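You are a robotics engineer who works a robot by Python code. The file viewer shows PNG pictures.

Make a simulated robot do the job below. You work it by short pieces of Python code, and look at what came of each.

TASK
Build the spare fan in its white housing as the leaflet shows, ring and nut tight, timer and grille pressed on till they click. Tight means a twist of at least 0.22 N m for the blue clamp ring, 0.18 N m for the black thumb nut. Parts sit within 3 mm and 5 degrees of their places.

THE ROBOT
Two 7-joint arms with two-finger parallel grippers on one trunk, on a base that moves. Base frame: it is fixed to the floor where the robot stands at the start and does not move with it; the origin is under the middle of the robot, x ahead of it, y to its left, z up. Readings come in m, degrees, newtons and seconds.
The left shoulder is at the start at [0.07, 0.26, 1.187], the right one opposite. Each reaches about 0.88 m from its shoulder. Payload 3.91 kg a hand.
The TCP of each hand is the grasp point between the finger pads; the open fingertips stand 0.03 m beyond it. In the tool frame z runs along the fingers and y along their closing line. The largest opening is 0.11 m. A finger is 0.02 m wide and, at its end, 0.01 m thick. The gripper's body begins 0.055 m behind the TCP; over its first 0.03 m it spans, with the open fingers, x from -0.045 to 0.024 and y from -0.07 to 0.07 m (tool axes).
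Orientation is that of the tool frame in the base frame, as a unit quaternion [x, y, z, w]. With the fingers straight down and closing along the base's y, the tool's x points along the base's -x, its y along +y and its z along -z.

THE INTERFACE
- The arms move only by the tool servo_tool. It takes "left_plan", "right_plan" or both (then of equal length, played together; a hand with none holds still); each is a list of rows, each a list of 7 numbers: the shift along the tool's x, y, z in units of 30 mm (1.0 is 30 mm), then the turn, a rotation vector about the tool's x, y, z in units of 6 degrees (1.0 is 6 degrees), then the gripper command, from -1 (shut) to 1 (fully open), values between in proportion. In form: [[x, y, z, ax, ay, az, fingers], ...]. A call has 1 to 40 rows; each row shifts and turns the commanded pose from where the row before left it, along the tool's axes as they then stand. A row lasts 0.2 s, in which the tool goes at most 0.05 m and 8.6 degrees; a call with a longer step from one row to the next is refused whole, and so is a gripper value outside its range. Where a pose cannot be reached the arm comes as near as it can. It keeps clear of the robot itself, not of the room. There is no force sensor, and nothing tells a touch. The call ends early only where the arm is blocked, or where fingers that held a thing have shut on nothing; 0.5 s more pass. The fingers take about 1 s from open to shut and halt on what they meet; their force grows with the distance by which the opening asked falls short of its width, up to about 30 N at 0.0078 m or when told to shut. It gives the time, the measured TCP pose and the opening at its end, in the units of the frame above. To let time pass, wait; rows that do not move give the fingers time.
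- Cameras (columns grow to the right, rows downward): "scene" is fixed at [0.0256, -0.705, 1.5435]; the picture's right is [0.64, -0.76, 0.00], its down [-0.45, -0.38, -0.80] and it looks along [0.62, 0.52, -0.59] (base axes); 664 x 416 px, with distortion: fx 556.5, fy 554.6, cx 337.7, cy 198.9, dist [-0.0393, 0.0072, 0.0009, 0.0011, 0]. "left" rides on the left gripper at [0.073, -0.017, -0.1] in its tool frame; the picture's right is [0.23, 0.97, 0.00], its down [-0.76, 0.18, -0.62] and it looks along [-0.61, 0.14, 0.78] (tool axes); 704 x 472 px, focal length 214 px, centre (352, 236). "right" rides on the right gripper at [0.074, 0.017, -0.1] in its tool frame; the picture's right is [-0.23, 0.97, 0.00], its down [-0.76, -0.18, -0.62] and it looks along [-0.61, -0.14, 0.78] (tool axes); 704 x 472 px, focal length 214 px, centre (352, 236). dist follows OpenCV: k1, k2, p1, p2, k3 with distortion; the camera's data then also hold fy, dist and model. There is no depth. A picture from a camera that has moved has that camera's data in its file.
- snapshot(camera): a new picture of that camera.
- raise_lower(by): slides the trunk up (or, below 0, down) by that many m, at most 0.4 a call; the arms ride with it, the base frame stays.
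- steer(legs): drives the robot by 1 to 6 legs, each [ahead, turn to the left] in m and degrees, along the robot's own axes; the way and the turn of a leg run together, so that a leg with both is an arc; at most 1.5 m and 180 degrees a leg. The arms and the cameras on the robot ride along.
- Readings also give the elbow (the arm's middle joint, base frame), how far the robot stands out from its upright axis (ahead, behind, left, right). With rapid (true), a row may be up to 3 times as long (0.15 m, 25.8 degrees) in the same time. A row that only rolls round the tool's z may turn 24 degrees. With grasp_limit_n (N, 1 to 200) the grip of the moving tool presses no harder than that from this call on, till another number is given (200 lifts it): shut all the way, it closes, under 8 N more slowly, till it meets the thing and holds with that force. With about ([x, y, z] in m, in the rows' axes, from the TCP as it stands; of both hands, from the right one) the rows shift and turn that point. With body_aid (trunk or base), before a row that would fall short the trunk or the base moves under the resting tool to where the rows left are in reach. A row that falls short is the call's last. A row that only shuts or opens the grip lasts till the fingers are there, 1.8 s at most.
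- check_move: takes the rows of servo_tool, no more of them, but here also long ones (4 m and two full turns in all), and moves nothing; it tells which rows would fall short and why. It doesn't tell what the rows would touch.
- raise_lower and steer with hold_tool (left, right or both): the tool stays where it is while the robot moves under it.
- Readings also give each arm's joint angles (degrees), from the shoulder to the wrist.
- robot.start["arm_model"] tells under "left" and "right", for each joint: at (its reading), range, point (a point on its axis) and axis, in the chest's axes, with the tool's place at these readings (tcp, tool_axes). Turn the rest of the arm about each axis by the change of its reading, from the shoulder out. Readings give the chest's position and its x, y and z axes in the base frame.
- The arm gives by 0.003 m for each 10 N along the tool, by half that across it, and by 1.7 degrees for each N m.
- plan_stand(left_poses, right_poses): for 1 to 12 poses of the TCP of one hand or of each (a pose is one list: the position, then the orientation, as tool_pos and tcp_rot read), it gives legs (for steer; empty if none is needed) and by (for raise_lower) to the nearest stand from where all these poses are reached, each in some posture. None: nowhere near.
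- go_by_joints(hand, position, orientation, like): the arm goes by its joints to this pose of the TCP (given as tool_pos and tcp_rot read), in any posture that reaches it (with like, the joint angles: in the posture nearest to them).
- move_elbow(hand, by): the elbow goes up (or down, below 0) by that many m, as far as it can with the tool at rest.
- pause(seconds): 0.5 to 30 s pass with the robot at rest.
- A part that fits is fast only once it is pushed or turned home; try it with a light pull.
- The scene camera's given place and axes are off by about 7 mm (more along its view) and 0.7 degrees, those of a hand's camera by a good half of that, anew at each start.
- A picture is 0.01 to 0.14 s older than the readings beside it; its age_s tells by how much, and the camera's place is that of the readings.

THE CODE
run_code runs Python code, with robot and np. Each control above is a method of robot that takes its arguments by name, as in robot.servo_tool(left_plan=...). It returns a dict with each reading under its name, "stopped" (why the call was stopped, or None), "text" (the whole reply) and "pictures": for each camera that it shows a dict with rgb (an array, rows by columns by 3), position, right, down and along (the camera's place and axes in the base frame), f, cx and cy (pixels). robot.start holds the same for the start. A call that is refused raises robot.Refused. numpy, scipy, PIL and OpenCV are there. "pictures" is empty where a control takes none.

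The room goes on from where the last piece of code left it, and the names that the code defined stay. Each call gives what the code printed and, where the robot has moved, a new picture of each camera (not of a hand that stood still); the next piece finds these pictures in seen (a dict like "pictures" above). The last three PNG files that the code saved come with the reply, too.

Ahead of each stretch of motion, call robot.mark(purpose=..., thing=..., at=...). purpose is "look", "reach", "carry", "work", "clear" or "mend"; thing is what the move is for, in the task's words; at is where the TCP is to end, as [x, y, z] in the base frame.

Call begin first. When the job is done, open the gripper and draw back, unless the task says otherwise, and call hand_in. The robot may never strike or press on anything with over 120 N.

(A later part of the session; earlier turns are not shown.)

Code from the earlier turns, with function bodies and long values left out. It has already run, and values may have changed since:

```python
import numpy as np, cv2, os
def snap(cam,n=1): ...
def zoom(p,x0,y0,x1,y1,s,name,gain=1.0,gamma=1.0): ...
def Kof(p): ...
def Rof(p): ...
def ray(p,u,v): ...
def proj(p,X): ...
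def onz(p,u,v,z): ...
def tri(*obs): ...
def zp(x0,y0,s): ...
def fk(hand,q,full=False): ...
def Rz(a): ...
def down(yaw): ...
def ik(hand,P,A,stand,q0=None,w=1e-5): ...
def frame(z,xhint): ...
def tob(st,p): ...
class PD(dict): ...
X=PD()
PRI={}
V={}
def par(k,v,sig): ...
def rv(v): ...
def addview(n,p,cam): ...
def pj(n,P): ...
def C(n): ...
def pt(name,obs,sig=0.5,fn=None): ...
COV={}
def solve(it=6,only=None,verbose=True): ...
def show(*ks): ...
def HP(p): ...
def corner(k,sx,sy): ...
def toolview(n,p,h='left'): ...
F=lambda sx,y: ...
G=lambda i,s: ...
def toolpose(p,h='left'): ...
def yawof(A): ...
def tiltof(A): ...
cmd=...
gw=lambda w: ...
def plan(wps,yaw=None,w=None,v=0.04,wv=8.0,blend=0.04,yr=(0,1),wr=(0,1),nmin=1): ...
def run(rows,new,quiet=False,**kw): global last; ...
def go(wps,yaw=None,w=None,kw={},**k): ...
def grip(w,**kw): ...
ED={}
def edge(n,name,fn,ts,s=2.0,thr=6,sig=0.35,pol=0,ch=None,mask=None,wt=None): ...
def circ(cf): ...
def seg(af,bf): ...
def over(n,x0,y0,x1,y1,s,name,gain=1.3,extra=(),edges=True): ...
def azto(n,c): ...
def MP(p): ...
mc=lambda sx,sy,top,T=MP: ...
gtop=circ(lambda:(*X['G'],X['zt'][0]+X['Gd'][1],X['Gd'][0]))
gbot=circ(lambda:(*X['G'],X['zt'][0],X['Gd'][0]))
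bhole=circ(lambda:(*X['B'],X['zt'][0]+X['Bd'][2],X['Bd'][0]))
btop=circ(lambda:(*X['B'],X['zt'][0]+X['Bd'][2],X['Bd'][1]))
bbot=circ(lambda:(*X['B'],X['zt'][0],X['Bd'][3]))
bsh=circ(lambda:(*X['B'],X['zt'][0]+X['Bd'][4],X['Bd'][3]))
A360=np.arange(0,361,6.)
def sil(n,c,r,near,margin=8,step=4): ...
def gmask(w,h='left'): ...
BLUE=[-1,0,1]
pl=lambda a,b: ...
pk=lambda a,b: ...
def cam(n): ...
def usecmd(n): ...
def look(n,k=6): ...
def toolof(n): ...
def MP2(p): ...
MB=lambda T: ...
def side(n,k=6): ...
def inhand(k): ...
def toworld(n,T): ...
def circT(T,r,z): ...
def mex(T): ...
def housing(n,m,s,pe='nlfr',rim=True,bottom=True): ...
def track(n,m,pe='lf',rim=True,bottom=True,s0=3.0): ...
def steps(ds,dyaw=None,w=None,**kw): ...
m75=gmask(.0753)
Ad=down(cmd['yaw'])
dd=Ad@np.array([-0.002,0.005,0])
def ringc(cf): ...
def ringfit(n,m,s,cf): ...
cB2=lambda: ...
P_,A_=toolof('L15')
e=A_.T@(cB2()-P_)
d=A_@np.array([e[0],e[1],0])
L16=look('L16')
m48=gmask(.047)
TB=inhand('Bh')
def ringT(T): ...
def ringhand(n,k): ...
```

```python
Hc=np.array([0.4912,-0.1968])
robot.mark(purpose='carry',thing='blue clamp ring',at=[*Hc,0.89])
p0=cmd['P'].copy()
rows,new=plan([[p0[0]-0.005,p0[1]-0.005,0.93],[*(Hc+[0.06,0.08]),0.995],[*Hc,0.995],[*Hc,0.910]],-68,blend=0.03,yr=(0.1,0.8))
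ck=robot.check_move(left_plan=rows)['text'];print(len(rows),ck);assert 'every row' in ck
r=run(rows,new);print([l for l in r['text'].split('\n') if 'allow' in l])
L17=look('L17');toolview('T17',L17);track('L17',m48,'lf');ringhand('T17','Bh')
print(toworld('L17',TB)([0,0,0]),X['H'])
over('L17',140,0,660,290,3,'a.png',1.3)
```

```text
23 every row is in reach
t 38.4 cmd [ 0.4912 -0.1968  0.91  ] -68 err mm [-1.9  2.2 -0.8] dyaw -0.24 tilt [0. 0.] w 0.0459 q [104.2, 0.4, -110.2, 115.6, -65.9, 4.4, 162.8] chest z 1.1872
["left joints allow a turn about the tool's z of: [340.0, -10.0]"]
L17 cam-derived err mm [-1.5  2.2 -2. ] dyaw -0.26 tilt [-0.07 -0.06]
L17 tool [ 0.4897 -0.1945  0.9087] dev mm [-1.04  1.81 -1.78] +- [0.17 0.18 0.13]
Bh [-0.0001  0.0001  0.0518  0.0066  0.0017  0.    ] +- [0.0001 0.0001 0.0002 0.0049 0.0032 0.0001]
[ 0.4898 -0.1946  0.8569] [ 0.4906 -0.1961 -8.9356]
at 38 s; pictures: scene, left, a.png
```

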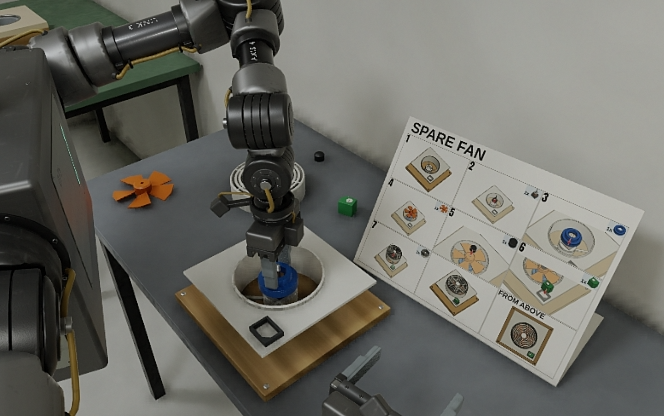

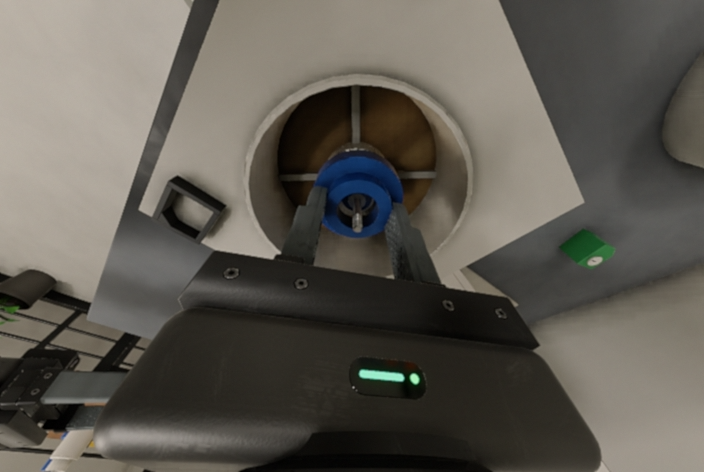

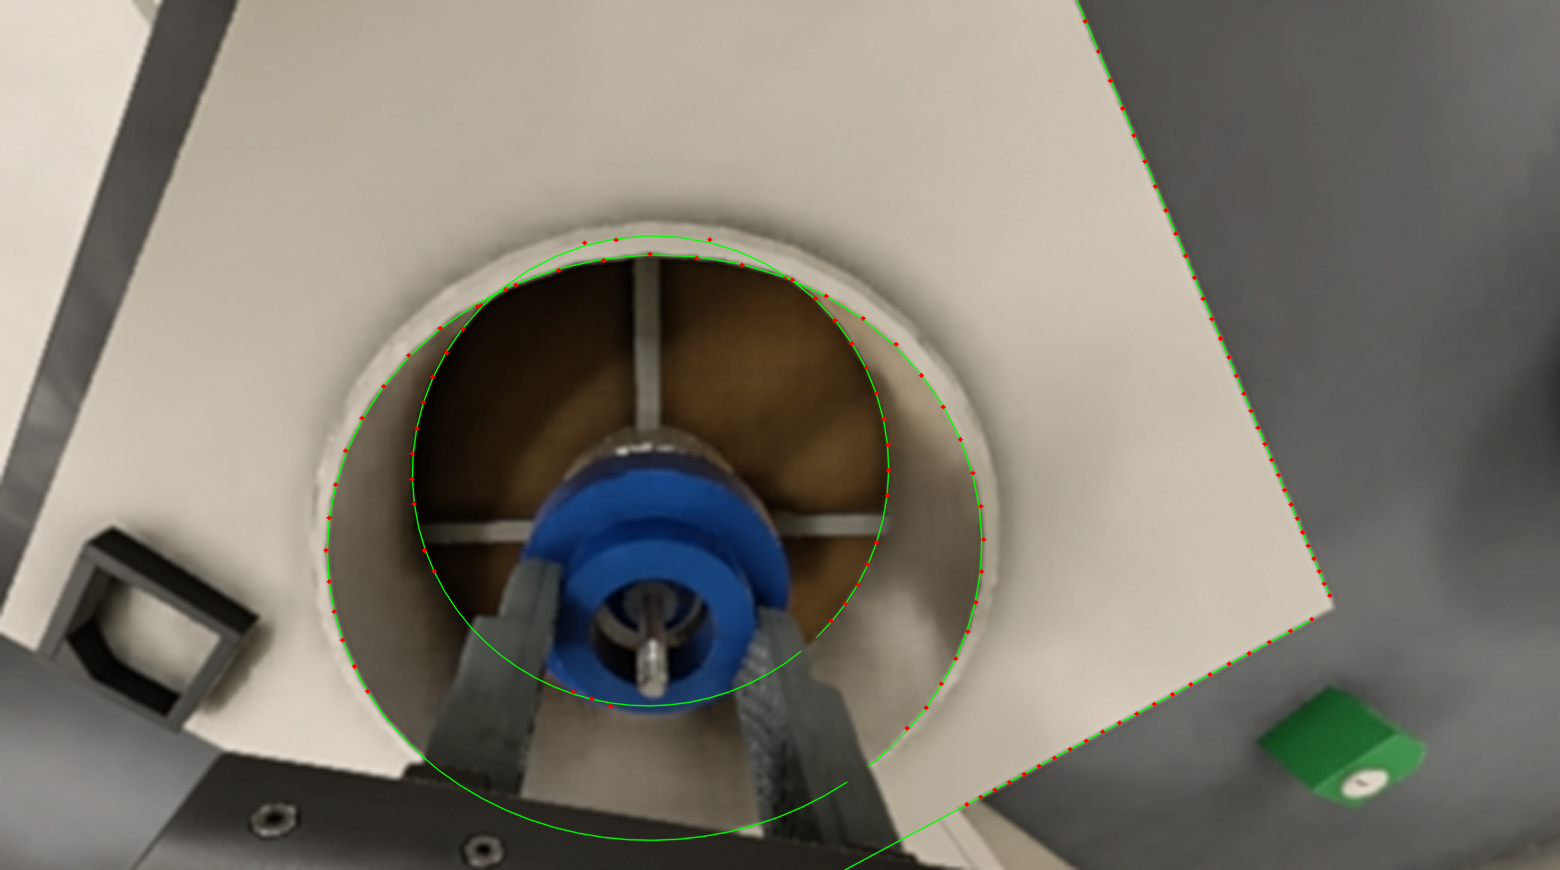

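```python
def resync(n):
    cmd['P']=cmd['P']+X['v_'+n][:3]
resync('L17')
d=X['H'][:2]-toworld('L17',TB)([0,0,0.006])[:2];print(d)
steps([[*(d*.6),-0.001],[*(d*.4),-0.002],[0,0,-0.003],[0,0,-0.003],[0,0,-0.003],[0,0,-0.002],[0,0,-0.002],[0,0,-0.001]])
L18=look('L18');toolview('T18',L18);track('L18',m48,'nf');par('Bh2',X['Bh'],PRI['Bh'][1]);ringhand('T18','Bh2')
print(toworld('L18',inhand('Bh2'))([0,0,0]),X['H'])
zoom(L18,280,120,440,270,6,'a.png',1.8)
```

```text
[ 0.0007 -0.0015]
t 40.3 cmd [ 0.4909 -0.1965  0.8912] -68 err mm [-0.5 -0.8  3.5] dyaw -0.24 tilt [-0.03  0.16] w 0.0459 q [102.3, -0.2, -111.4, 113.9, -65.6, 2.9, 161.6] chest z 1.1872
L18 cam-derived err mm [ 0.4 -1.9  1. ] dyaw -0.2 tilt [-0.06  0.05]
L18 tool [ 0.491  -0.1971  0.8934] dev mm [ 0.72 -0.91  1.76] +- [0.16 0.14 0.1 ]
Bh2 [ 0.0001  0.0001  0.0509  0.0045 -0.0009  0.    ] +- [0.0002 0.0002 0.0003 0.0073 0.0049 0.0001]
[ 0.491  -0.1969  0.8425] [ 0.4906 -0.1961 -8.9356]
at 40 s; pictures: scene, left, a.png
```

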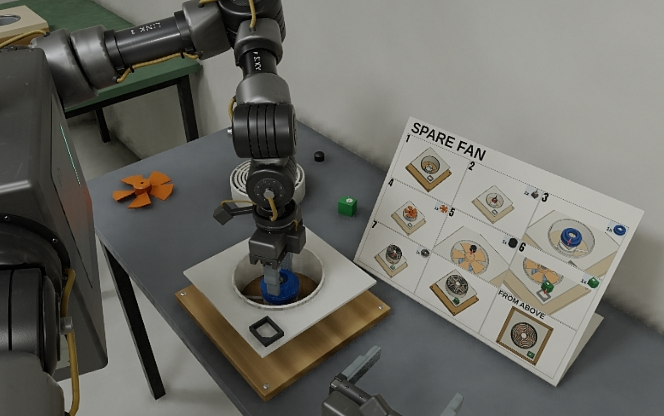

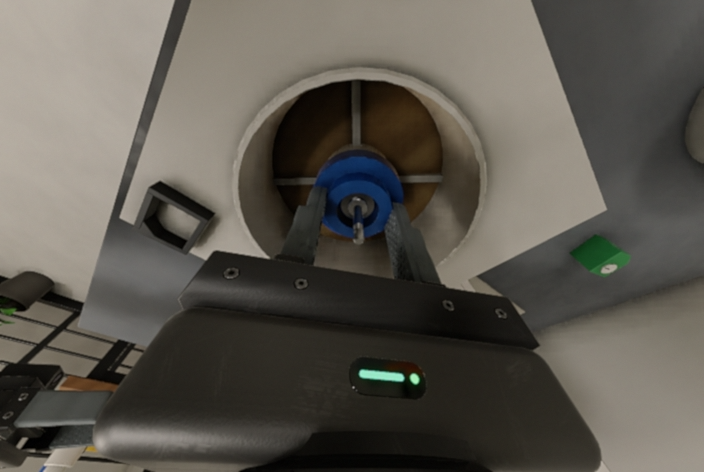

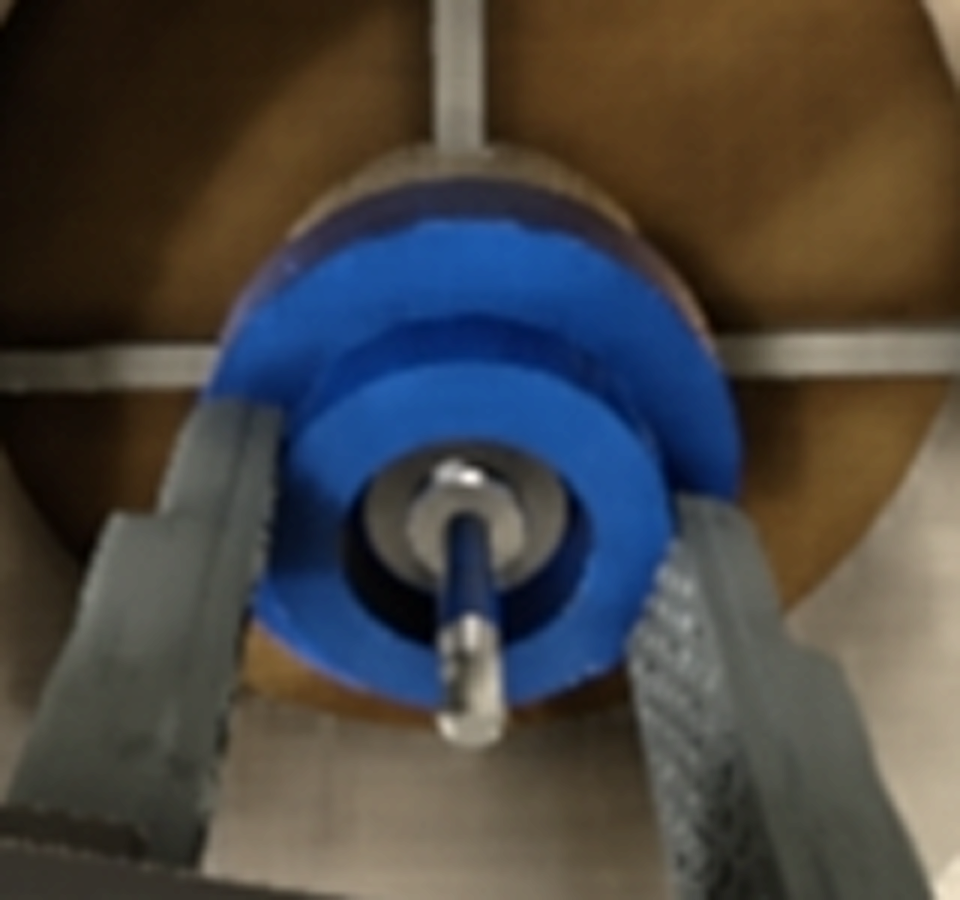

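```python
robot.mark(purpose='work',thing='blue clamp ring',at=[*X['H'][:2],0.885])
def status(n,pe='nlfr'):
    p=look(n);toolview('T'+n,p);P_,A_=track(n,m48,pe,s0=4);par('Bh'+n,X['Bh2'],PRI['Bh'][1]);ringhand('T'+n,'Bh'+n)
    W=toworld(n,inhand('Bh'+n));print('ring bottom',W([0,0,0]),'top',W([0,0,.0286]));return W
ds=[[-0.0002,0.0004,-0.0005],[-0.0002,0.0004,-0.0005]]
try:
    steps(ds+[[0,0,-0.0001]]*9,[-4,-8]+[-15]*9)
except robot.Refused as ex_:
    print(ex_);steps(ds+[[0,0,-0.00006]]*16,[-4,-8]+[-8.4]*16)
W=status('L19')
over('L19',140,0,660,290,3,'a.png',1.3)
```

```text
t 43.0 cmd [ 0.4905 -0.1957  0.8893] -215 err mm [0.3 0.6 2.5] dyaw -0.28 tilt [-0.07  0.14] w 0.0459 q [110.1, -4.2, -122.1, 115.1, -51.8, 5.4, 17.4] chest z 1.1872
L19 cam-derived err mm [-0.8  1.   2.2] dyaw -0.18 tilt [-0.11  0.22]
L19 tool [ 0.4908 -0.1966  0.8913] dev mm [ 0.95 -1.39  1.41] +- [0.12 0.15 0.06]
BhL19 [-0.0002  0.0005  0.0513 -0.0009 -0.0002  0.    ] +- [0.0002 0.0003 0.0003 0.0101 0.0048 0.0001]
ring bottom [ 0.4903 -0.1966  0.8399] top [ 0.4904 -0.1967  0.8685]
at 43 s; pictures: scene, left, a.png
```

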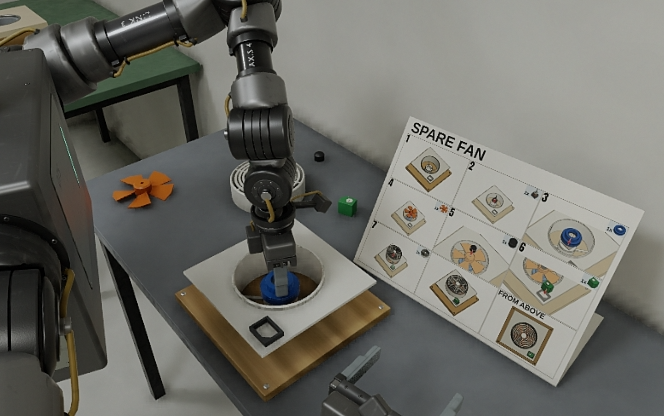

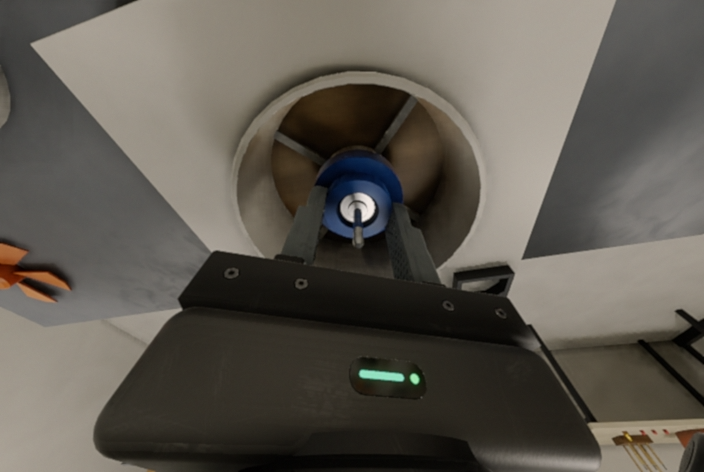

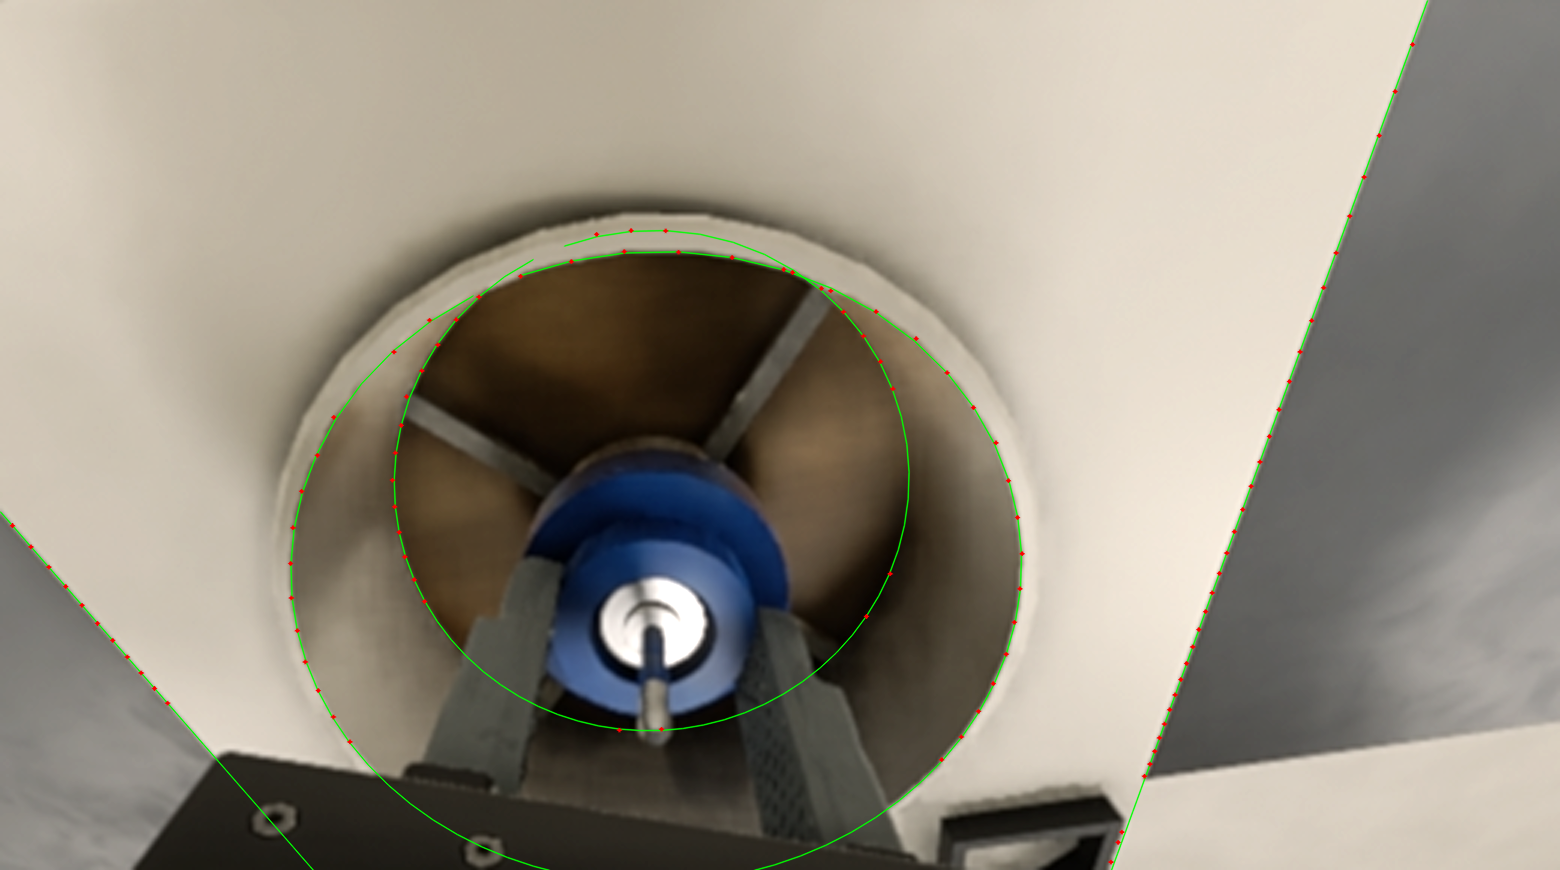

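```python
r=steps([[0,0,-0.00018]]*11,[-8]+[-19]*9+[-6],grasp_limit_n=18)
print([l for l in r['text'].split('\n') if 'allow' in l])
W=status('L20')
over('L20',140,0,660,290,3,'a.png',1.3)
```

```text
t 45.5 cmd [ 0.4905 -0.1957  0.8873] -400 err mm [0.  0.2 2.2] dyaw -0.35 tilt [-0.18  0.19] w 0.0459 q [115.1, -8.1, -129.7, 115.4, -41.6, 6.6, -165.8] chest z 1.1861
["left joints allow a turn about the tool's z of: [10.0, -340.0]"]
L20 cam-derived err mm [ 0.8 -0.1  1. ] dyaw -0.31 tilt [0.04 0.2 ]
L20 tool [ 0.4899 -0.1957  0.889 ] dev mm [-0.33 -0.74  1.2 ] +- [0.12 0.14 0.07]
BhL20 [-0.001  -0.0002  0.0511  0.0144 -0.0207 -0.    ] +- [0.0002 0.0002 0.0003 0.0086 0.0055 0.0001]
ring bottom [ 0.4906 -0.1963  0.8379] top [ 0.4904 -0.1957  0.8665]
at 46 s; pictures: scene, left, a.png
```

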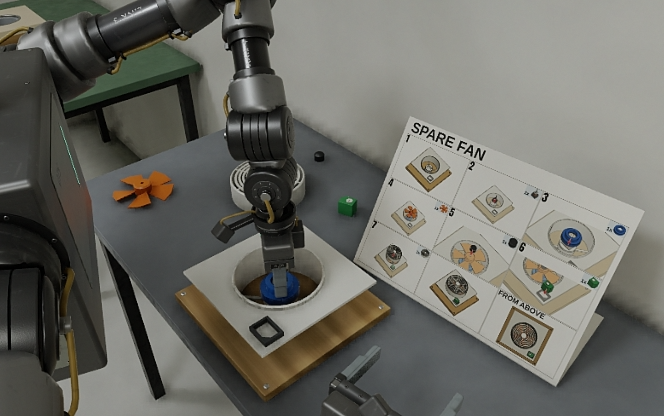

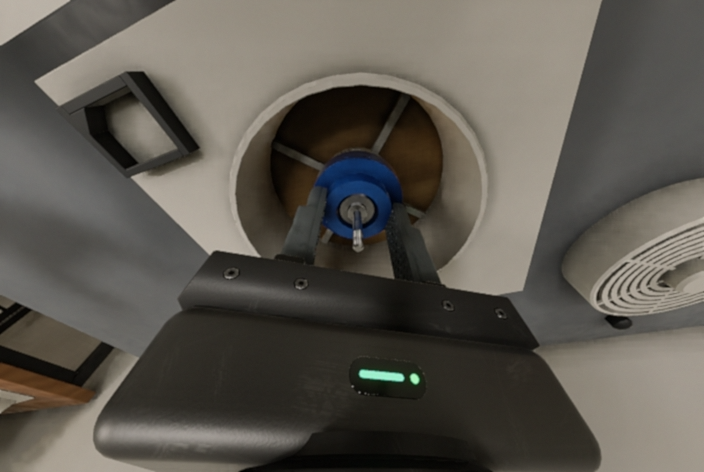

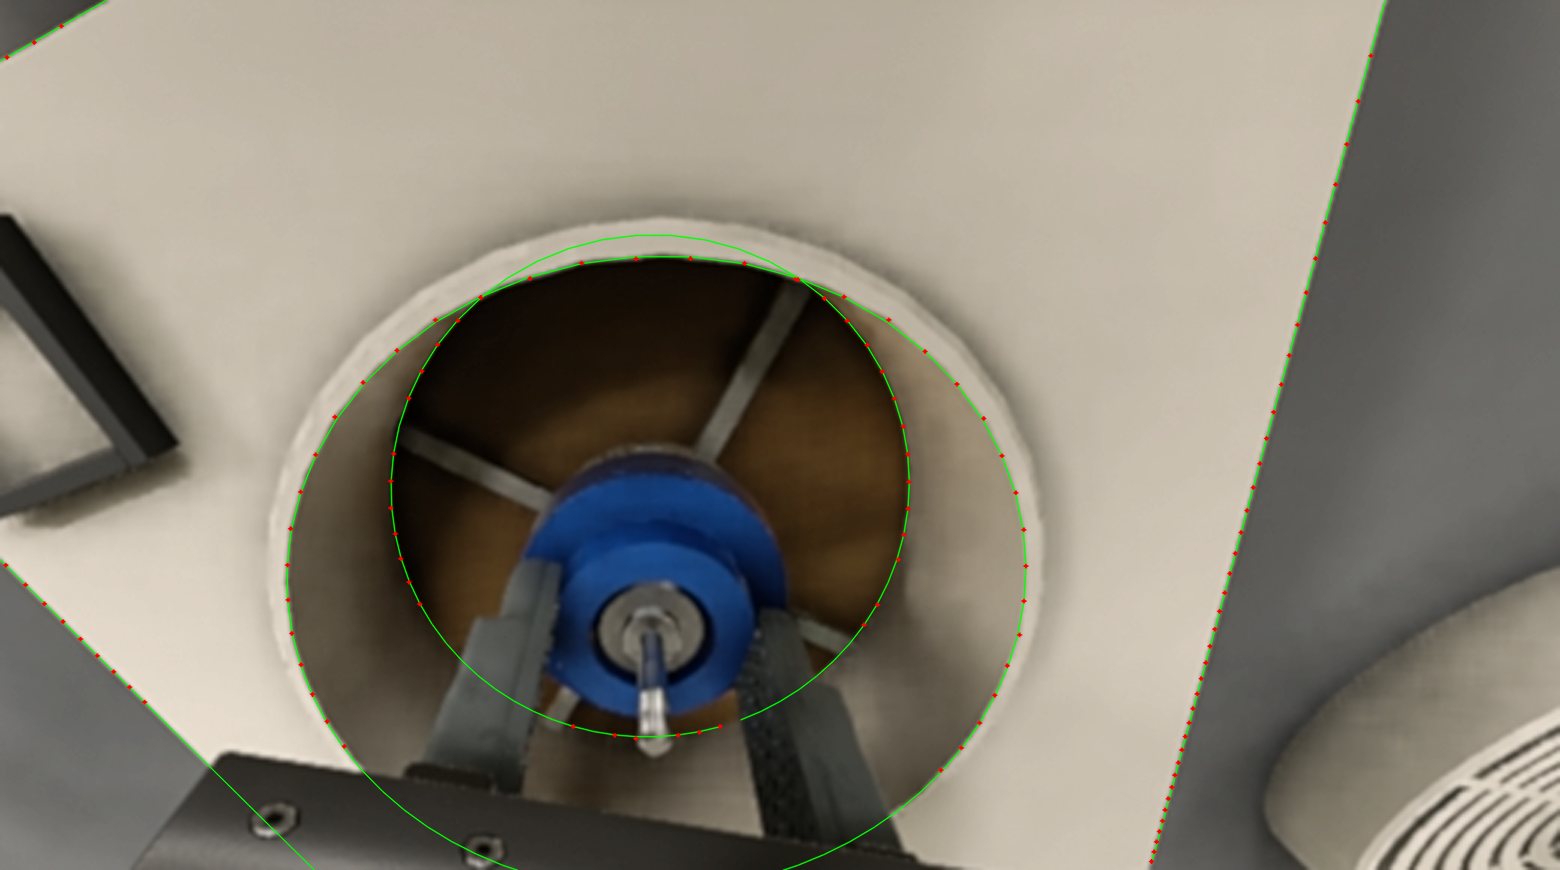

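```python
def rewind(deg,wopen,dz=0.0,dxy=(0,0)):
    n=int(np.ceil((deg-24)/23.5));dy=[12]+[(deg-24)/n]*n+[12]
    d=np.array([dxy[0],dxy[1],dz])/len(dy)
    return steps([[0,0,0]]+[d]*len(dy),[0]+dy,w=wopen)
def shut(**kw): return run([[0,0,0,0,0,0,-1]]*2,{'w':0.0},**kw)
rewind(334,0.062,0.001)
L21=look('L21');P_,A_=track('L21',gmask(.062),'nlfr',s0=4);print(P_-[*X['H'][:2],0.8379+0.051])
```

```text
t 49.9 cmd [ 0.4905 -0.1957  0.8883] -66.0 err mm [ 0.4 -0.3  4.5] dyaw 0.24 tilt [ 0.19 -0.12] w 0.0618 q [98.4, 1.0, -106.7, 113.8, -71.7, 0.9, 163.4] chest z 1.186
L21 cam-derived err mm [ 1.  -0.9  2.4] dyaw 0.29 tilt [ 0.26 -0.21]
L21 tool [ 0.4903 -0.1958  0.8911] dev mm [ 0.5  -0.63  2.44] +- [0.12 0.13 0.08]
[-0.0002  0.0003  0.0022]
at 50 s; pictures: scene, left
```

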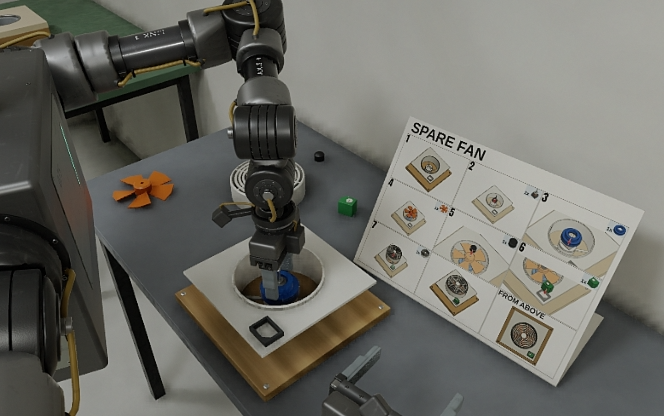

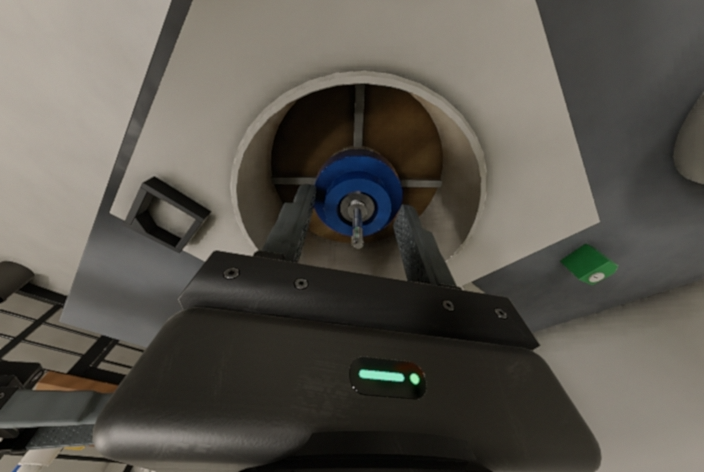

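```python
resync('L21')
steps([[0.0001,-0.0001,-0.0015],[0,-0.0001,-0.001],[0,0,0],[0,0,0]],w=0.0)
W=status('L22')
r=steps([[0,0,-0.0001]]+[[0,0,-0.00021]]*8+[[0,0,-0.0001]],[-8]+[-19]*8+[-8])
W=status('L23')
def yawv(n): return (yawof(toolof(n)[1])-V[n]['cmd']['yaw']+180)%360-180
print([(n,round(yawv(n),2)) for n in('L17','L18','L19','L20','L21','L22','L23')])
```

```text
t 50.9 cmd [ 0.4911 -0.1965  0.8883] -66.0 err mm [-0.6 -0.3  1.9] dyaw -0.17 tilt [ 0.25 -0.03] w 0.0464 q [98.1, 0.8, -106.9, 113.4, -71.6, 0.8, 162.7] chest z 1.1861
L22 cam-derived err mm [ 0.2 -1.  -0.1] dyaw -0.2 tilt [0.25 0.04]
L22 tool [ 0.4906 -0.1967  0.8881] dev mm [ 0.15 -0.57 -0.57] +- [0.12 0.13 0.08]
BhL22 [ 0.0008  0.0002  0.0503  0.0017 -0.0076  0.    ] +- [0.0002 0.0002 0.0003 0.0079 0.0054 0.0001]
ring bottom [ 0.4907 -0.1959  0.8378] top [ 0.4906 -0.1957  0.8664]
t 53.3 cmd [ 0.4911 -0.1965  0.8864] -234.0 err mm [-2.2  2.2  1.4] dyaw -0.1 tilt [0.   0.51] w 0.0458 q [106.1, -2.7, -118.2, 114.4, -57.7, 3.9, -2.7] chest z 1.1876
L23 cam-derived err mm [-3.   2.9  0.9] dyaw -0.03 tilt [-0.04  0.52]
L23 tool [ 0.4899 -0.1959  0.8868] dev mm [-0.43  0.36 -0.09] +- [0.16 0.17 0.07]
BhL23 [ 0.0001  0.0003  0.0508 -0.001  -0.0112  0.    ] +- [0.0003 0.0003 0.0004 0.0111 0.0058 0.0001]
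ring bottom [ 0.4898 -0.1955  0.8361] top [ 0.49   -0.1961  0.8646]
[('L17', np.float64(-0.29)), ('L18', np.float64(-0.35)), ('L19', np.float64(-0.19)), ('L20', np.float64(-0.09)), ('L21', np.float64(0.13)), ('L22', np.float64(-0.33)), ('L23', np.float64(0.36))]
at 53 s; pictures: scene, left
```

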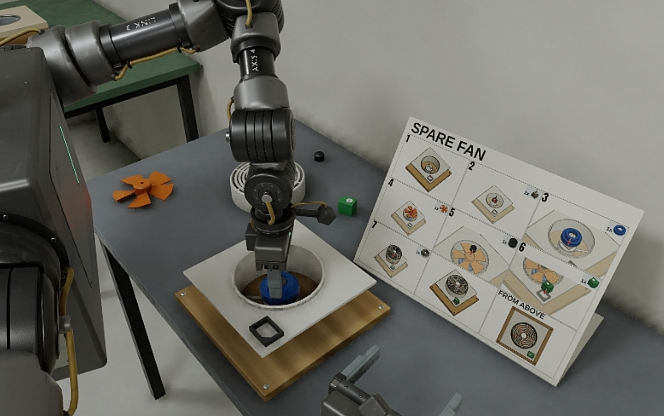

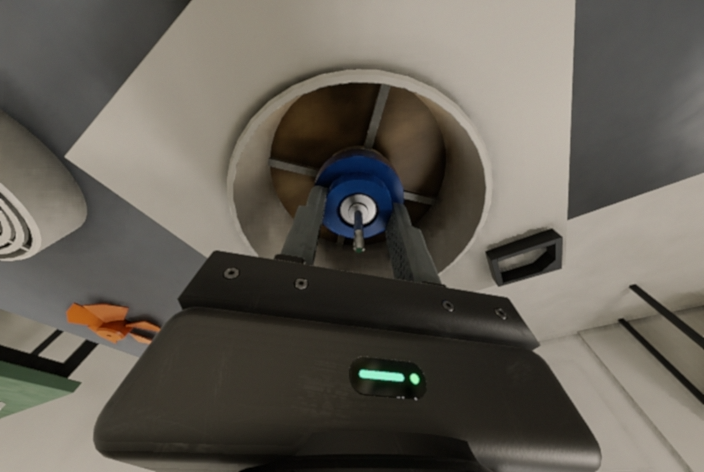

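```python
r=steps([[0.0003,-0.0003,-0.0001]]+[[0,0,-0.00018]]*9+[[0,0,-0.0001]],[-8]+[-16.7]*9+[-8])
W=status('L24');print(yawv('L24'))
zoom(np.hstack([V[n]['rgb'][135:260,300:420] for n in('L22','L23','L24')]),0,0,360,125,4,'a.png',1.8)
```

```text
t 55.9 cmd [ 0.4914 -0.1968  0.8846] -400.3 err mm [-0.2  1.9  2. ] dyaw -0.45 tilt [0. 0.] w 0.0457 q [112.9, -6.8, -127.6, 115.1, -44.8, 5.4, -166.9] chest z 1.1866
L24 cam-derived err mm [0.1 1.  0.2] dyaw -0.35 tilt [ 0.16 -0.1 ]
L24 tool [ 0.4906 -0.1962  0.8849] dev mm [-0.42  0.07 -0.07] +- [0.1  0.14 0.06]
BhL24 [ 0.0002  0.      0.0495  0.0009 -0.0204  0.    ] +- [0.0002 0.0002 0.0003 0.009  0.0055 0.0001]
ring bottom [ 0.4906 -0.1961  0.8354] top [ 0.4901 -0.1956  0.864 ]
-0.1892320954641491
at 56 s; pictures: scene, left, a.png
```

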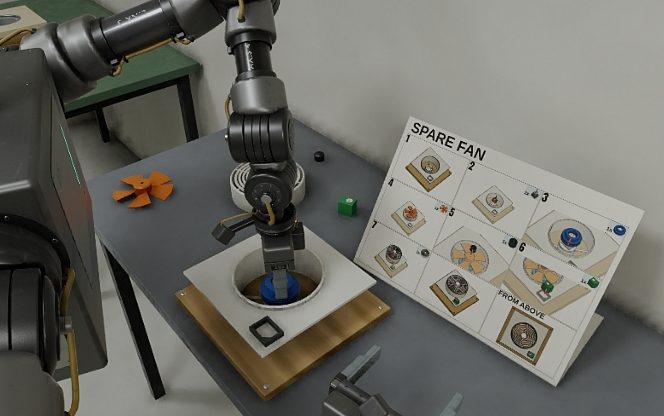

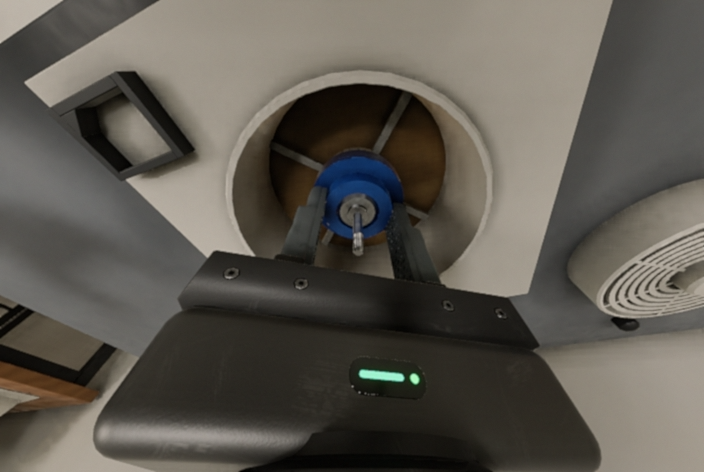

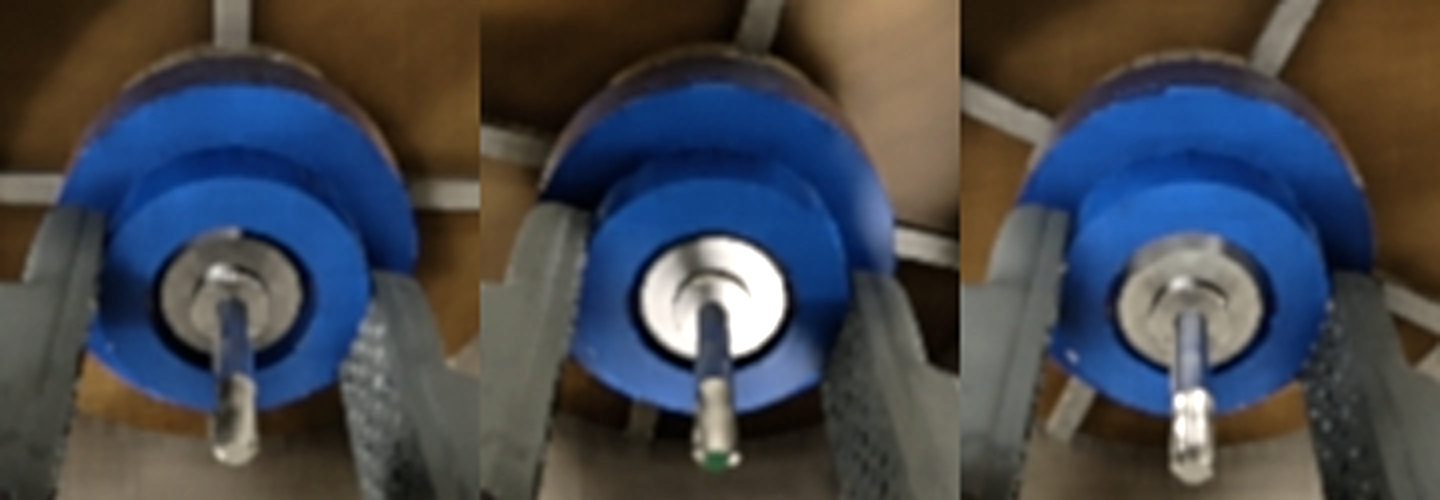

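```python
def ringz(n,z0,m=None):
    k='bz'+n;par(k,z0,0.01);cf=lambda:np.r_[X['H'][:2],X[k]];c=ringc(cf);m=m or m48
    m2=lambda u,v:m(u,v) and not(350<u<367 and v>205)
    for s in(2.5,1.5,1.2):
        edge(n,'btop',c['btop'],np.arange(0,360,6),s,mask=m2,thr=3);edge(n,'bhole',c['bhole'],np.arange(0,360,8),s,mask=m2,ch=BLUE,thr=4);solve(3,only=[k],verbose=False)
    return X[k][0]
for n,z in [('L18',.8425),('L19',.84),('L20',.838),('L21',.838),('L22',.838),('L23',.836),('L24',.835)]:
    z=ringz(n,z);print(n,V[n]['cmd']['yaw'],round(z,4),round(toolof(n)[0][2]-z,4),COV['bz'+n])
```

```text
L18 -68 0.8434 0.05 [0.0002]
L19 -215 0.8388 0.0525 [0.0002]
L20 -400 0.837 0.052 [0.0001]
L21 -65.99999999999991 0.8368 0.0542 [0.0002]
L22 -65.99999999999991 0.8368 0.0513 [0.0002]
L23 -233.99999999999991 0.8361 0.0508 [0.0001]
L24 -400.29999999999984 0.8341 0.0508 [0.0002]
at 56 s; pictures: none, as the robot has not moved
```

```python
resync('L24')
rewind(334.3,0.062,-0.0003)
L25=look('L25');P_,A_=track('L25',gmask(.062),'nlfr',s0=4);z=ringz('L25',.834,gmask(.062));print('ring z',z)
resync('L25');d=np.r_[X['H'][:2],z+0.0515]-P_;print(d);assert np.abs(d).max()<0.003
steps([d*.6,d*.4,[0,0,0],[0,0,0]],w=0.0)
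def status(n,z0):
    p=look(n);P_,A_=track(n,m48,'nlfr',s0=4);z=ringz(n,z0);print('ring z',round(z,4),'in hand',round(P_[2]-z,4),'yaw lag',round(yawv(n),2));return z
z=status('L26',z)
r=steps([[0,0,-0.00007]]+[[0,0,-0.00014]]*6+[[0,0,-0.00007]],[-8]+[-16]*6+[-8])
z=status('L27',z-0.001)
```

```text
t 60.2 cmd [ 0.491  -0.1968  0.8842] -66.0 err mm [-0.4 -0.5  1.1] dyaw 0.24 tilt [-0.03  0.16] w 0.0621 q [97.7, 0.9, -107.1, 113.0, -71.4, 0.6, 162.7] chest z 1.1862
L25 cam-derived err mm [1.1 0.  0.1] dyaw 0.23 tilt [-0.03  0.03]
L25 tool [ 0.4909 -0.1968  0.8854] dev mm [ 0.81 -0.29  0.8 ] +- [0.12 0.13 0.08]
ring z 0.8340501493188389
[-0.0004  0.0007  0.0002]
t 62.0 cmd [ 0.4914 -0.1963  0.8852] -66.0 err mm [-1.2 -1.   2.3] dyaw -0.33 tilt [-0.1   0.06] w 0.0463 q [97.6, 0.9, -107.2, 113.4, -71.4, 0.3, 162.5] chest z 1.1859
L26 cam-derived err mm [-0.2 -1.  -0.4] dyaw -0.29 tilt [ 0.05 -0.06]
L26 tool [ 0.4907 -0.1964  0.8846] dev mm [-0.09 -0.49 -0.92] +- [0.12 0.13 0.08]
ring z 0.834 in hand 0.0507 yaw lag -0.33
t 64.0 cmd [ 0.4914 -0.1963  0.8842] -178.0 err mm [-2.8  0.7  0.9] dyaw -0.51 tilt [-0.35  0.11] w 0.0464 q [102.8, -1.1, -114.5, 113.8, -62.3, 2.6, 51.6] chest z 1.1873
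L27 cam-derived err mm [-2.2  1.2 -0.5] dyaw -0.48 tilt [-0.48  0.24]
L27 tool [ 0.4907 -0.1962  0.8838] dev mm [-0.47  0.01 -0.7 ] +- [0.11 0.13 0.07]
ring z 0.8331 in hand 0.0507 yaw lag -0.17
at 64 s; pictures: scene, left
```

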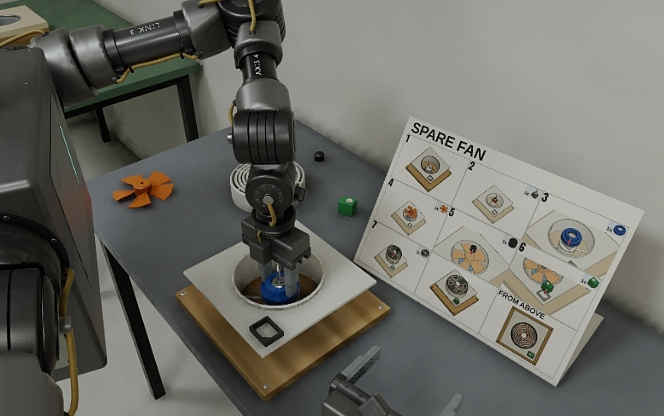

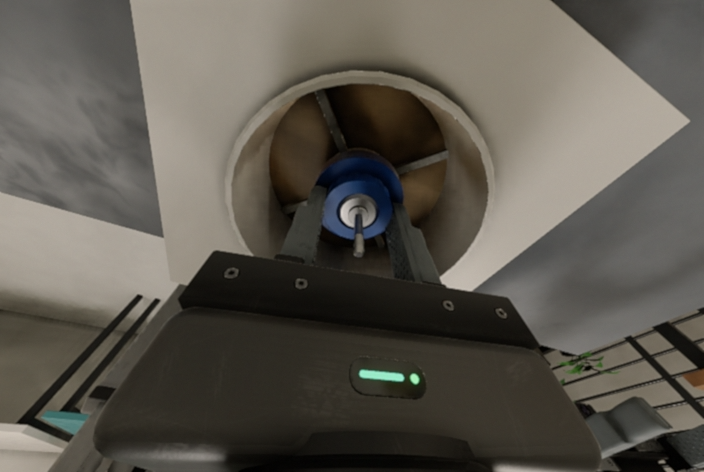

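```python
r=steps([[0,0,-0.00007]]+[[0,0,-0.00013]]*6+[[0,0,-0.00007]],[-8]+[-15.7]*6+[-8])
z=status('L28',z-0.001)
zoom(np.hstack([V[n]['rgb'][135:260,300:420] for n in('L26','L27','L28')]),0,0,360,125,4,'a.png',1.8)
```

```text
t 66.0 cmd [ 0.4914 -0.1963  0.8833] -288.2 err mm [-1.3  1.3 -0.6] dyaw -0.35 tilt [-0.11  0.35] w 0.0457 q [108.8, -4.4, -122.5, 114.5, -52.1, 4.5, -56.4] chest z 1.1872
L28 cam-derived err mm [-0.8  2.1 -0. ] dyaw -0.33 tilt [-0.09  0.43]
L28 tool [ 0.4905 -0.1969  0.8826] dev mm [-0.41 -0.96 -1.09] +- [0.17 0.11 0.06]
ring z 0.8323 in hand 0.0503 yaw lag -0.14
at 66 s; pictures: scene, left, a.png
```

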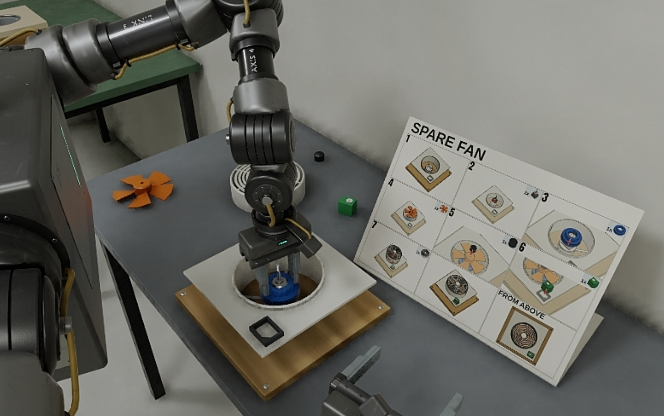

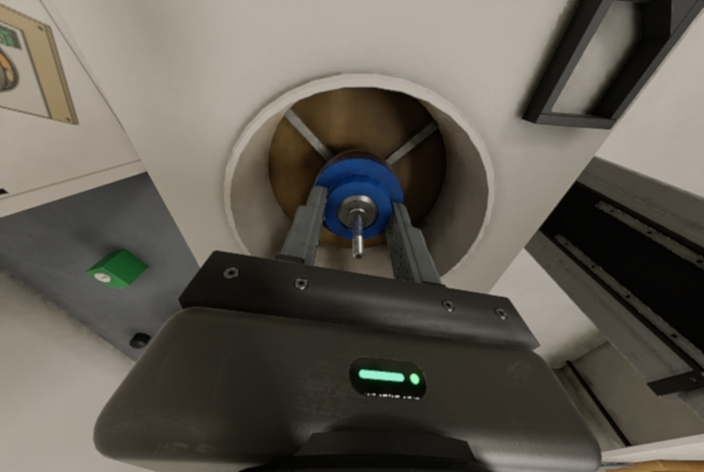

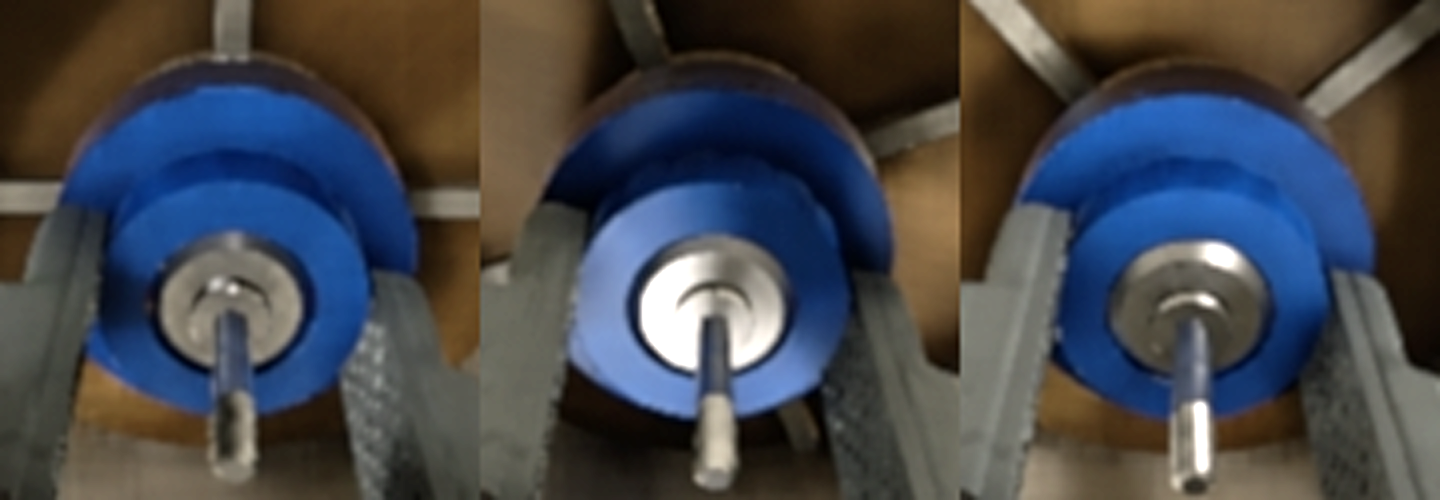

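```python
r=steps([[0,0.0002,-0.00005]]+[[0,0,-0.00011]]*6+[[0,0,-0.00005]],[-8]+[-15.8]*6+[-8])
z=status('L29',z-0.001)
zoom(np.hstack([V[n]['rgb'][135:270,300:420] for n in('L20','L24','L29')]),0,0,360,135,4,'a.png',1.8)
```

```text
t 68.5 cmd [ 0.4914 -0.1961  0.8825] -399.0 err mm [-0.8  2.6  1.3] dyaw -0.26 tilt [ 0.07 -0.15] w 0.0457 q [112.7, -7.0, -128.3, 115.3, -44.1, 4.9, -165.4] chest z 1.1876
L29 cam-derived err mm [-0.6  1.4 -1.9] dyaw -0.07 tilt [-0.05 -0.2 ]
L29 tool [ 0.4898 -0.1954  0.8818] dev mm [-1.    0.64 -1.12] +- [0.11 0.14 0.06]
ring z 0.8314 in hand 0.0504 yaw lag -0.34
at 69 s; pictures: scene, left, a.png
```

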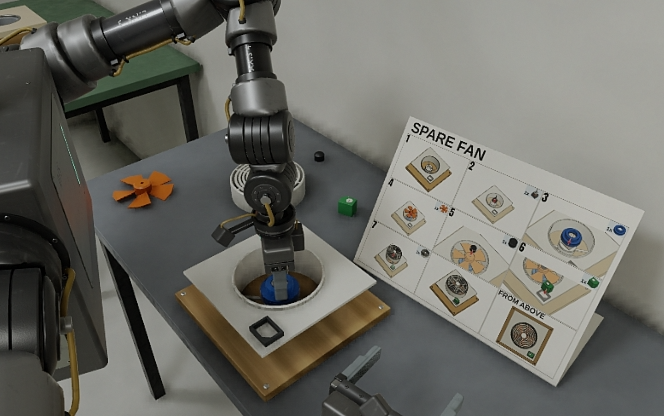

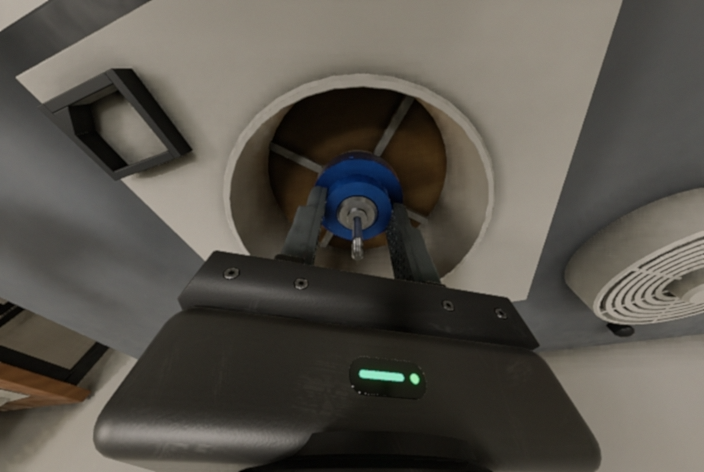

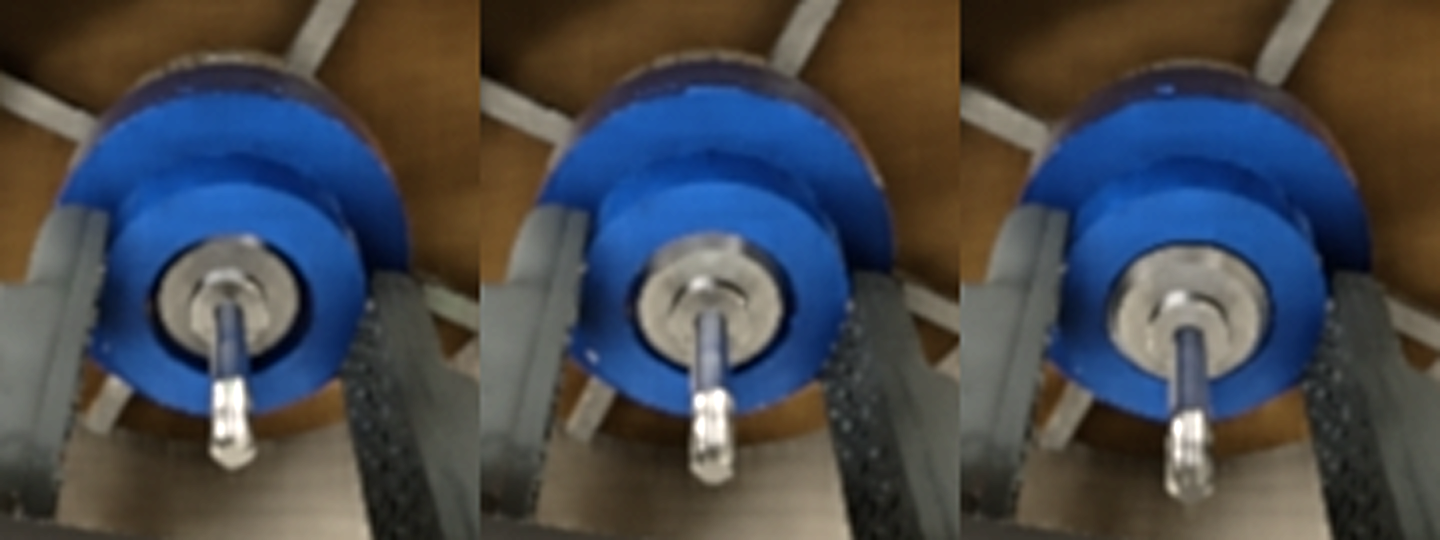

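```python
resync('L29')
rewind(333,0.062,-0.0002,(0.0003,-0.0003))
L30=look('L30');P_,A_=track('L30',gmask(.062),'nlfr',s0=4);z=ringz('L30',z,gmask(.062));print('ring z',z)
resync('L30');d=np.r_[X['H'][:2],z+0.0515]-P_;print(d);assert np.abs(d).max()<0.003
steps([d*.6,d*.4,[0,0,0],[0,0,0]],w=0.0)
z=status('L31',z)
r=steps([[0,0,-0.00005]]+[[0,0,-0.00008]]*8+[[0,0,0]],[-7]+[-13]*8+[-6])
z=status('L32',z-0.0005)
```

```text
t 73.3 cmd [ 0.4907 -0.1958  0.8812] -66.0 err mm [-0.8  0.   2.1] dyaw -0.08 tilt [ 0.1  -0.06] w 0.0617 q [97.5, 0.8, -107.9, 113.1, -70.7, 0.0, 162.4] chest z 1.187
L30 cam-derived err mm [ 2.1 -1.4  1.5] dyaw -0.11 tilt [ 0.14 -0.11]
L30 tool [ 0.4913 -0.1961  0.8826] dev mm [ 1.25 -0.71  1.  ] +- [0.11 0.12 0.07]
ring z 0.8314405696355749
[-0.0008  0.      0.0004]
t 75.0 cmd [ 0.4912 -0.1965  0.8826] -66.0 err mm [-0.6 -0.4  0.3] dyaw -0.08 tilt [ 0.03 -0.16] w 0.0462 q [97.4, 0.9, -107.8, 113.3, -70.7, -0.2, 162.6] chest z 1.1871
L31 cam-derived err mm [ 0.1 -0.4 -1.2] dyaw -0.04 tilt [ 0.06 -0.2 ]
L31 tool [ 0.4906 -0.196   0.8822] dev mm [ 0.14  0.18 -0.72] +- [0.11 0.12 0.08]
ring z 0.8315 in hand 0.0507 yaw lag -0.16
t 77.6 cmd [ 0.4912 -0.1965  0.8819] -183.0 err mm [-1.3  1.6 -0.3] dyaw 0.59 tilt [0.01 0.34] w 0.0464 q [103.2, -1.6, -115.7, 113.7, -61.3, 2.3, 47.9] chest z 1.187
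L32 cam-derived err mm [-0.6  0.4 -0.7] dyaw 0.51 tilt [-0.07  0.2 ]
L32 tool [ 0.4919 -0.1963  0.8812] dev mm [ 1.12 -0.3  -1.08] +- [0.11 0.13 0.06]
ring z 0.8315 in hand 0.0497 yaw lag 0.62
at 78 s; pictures: scene, left
```

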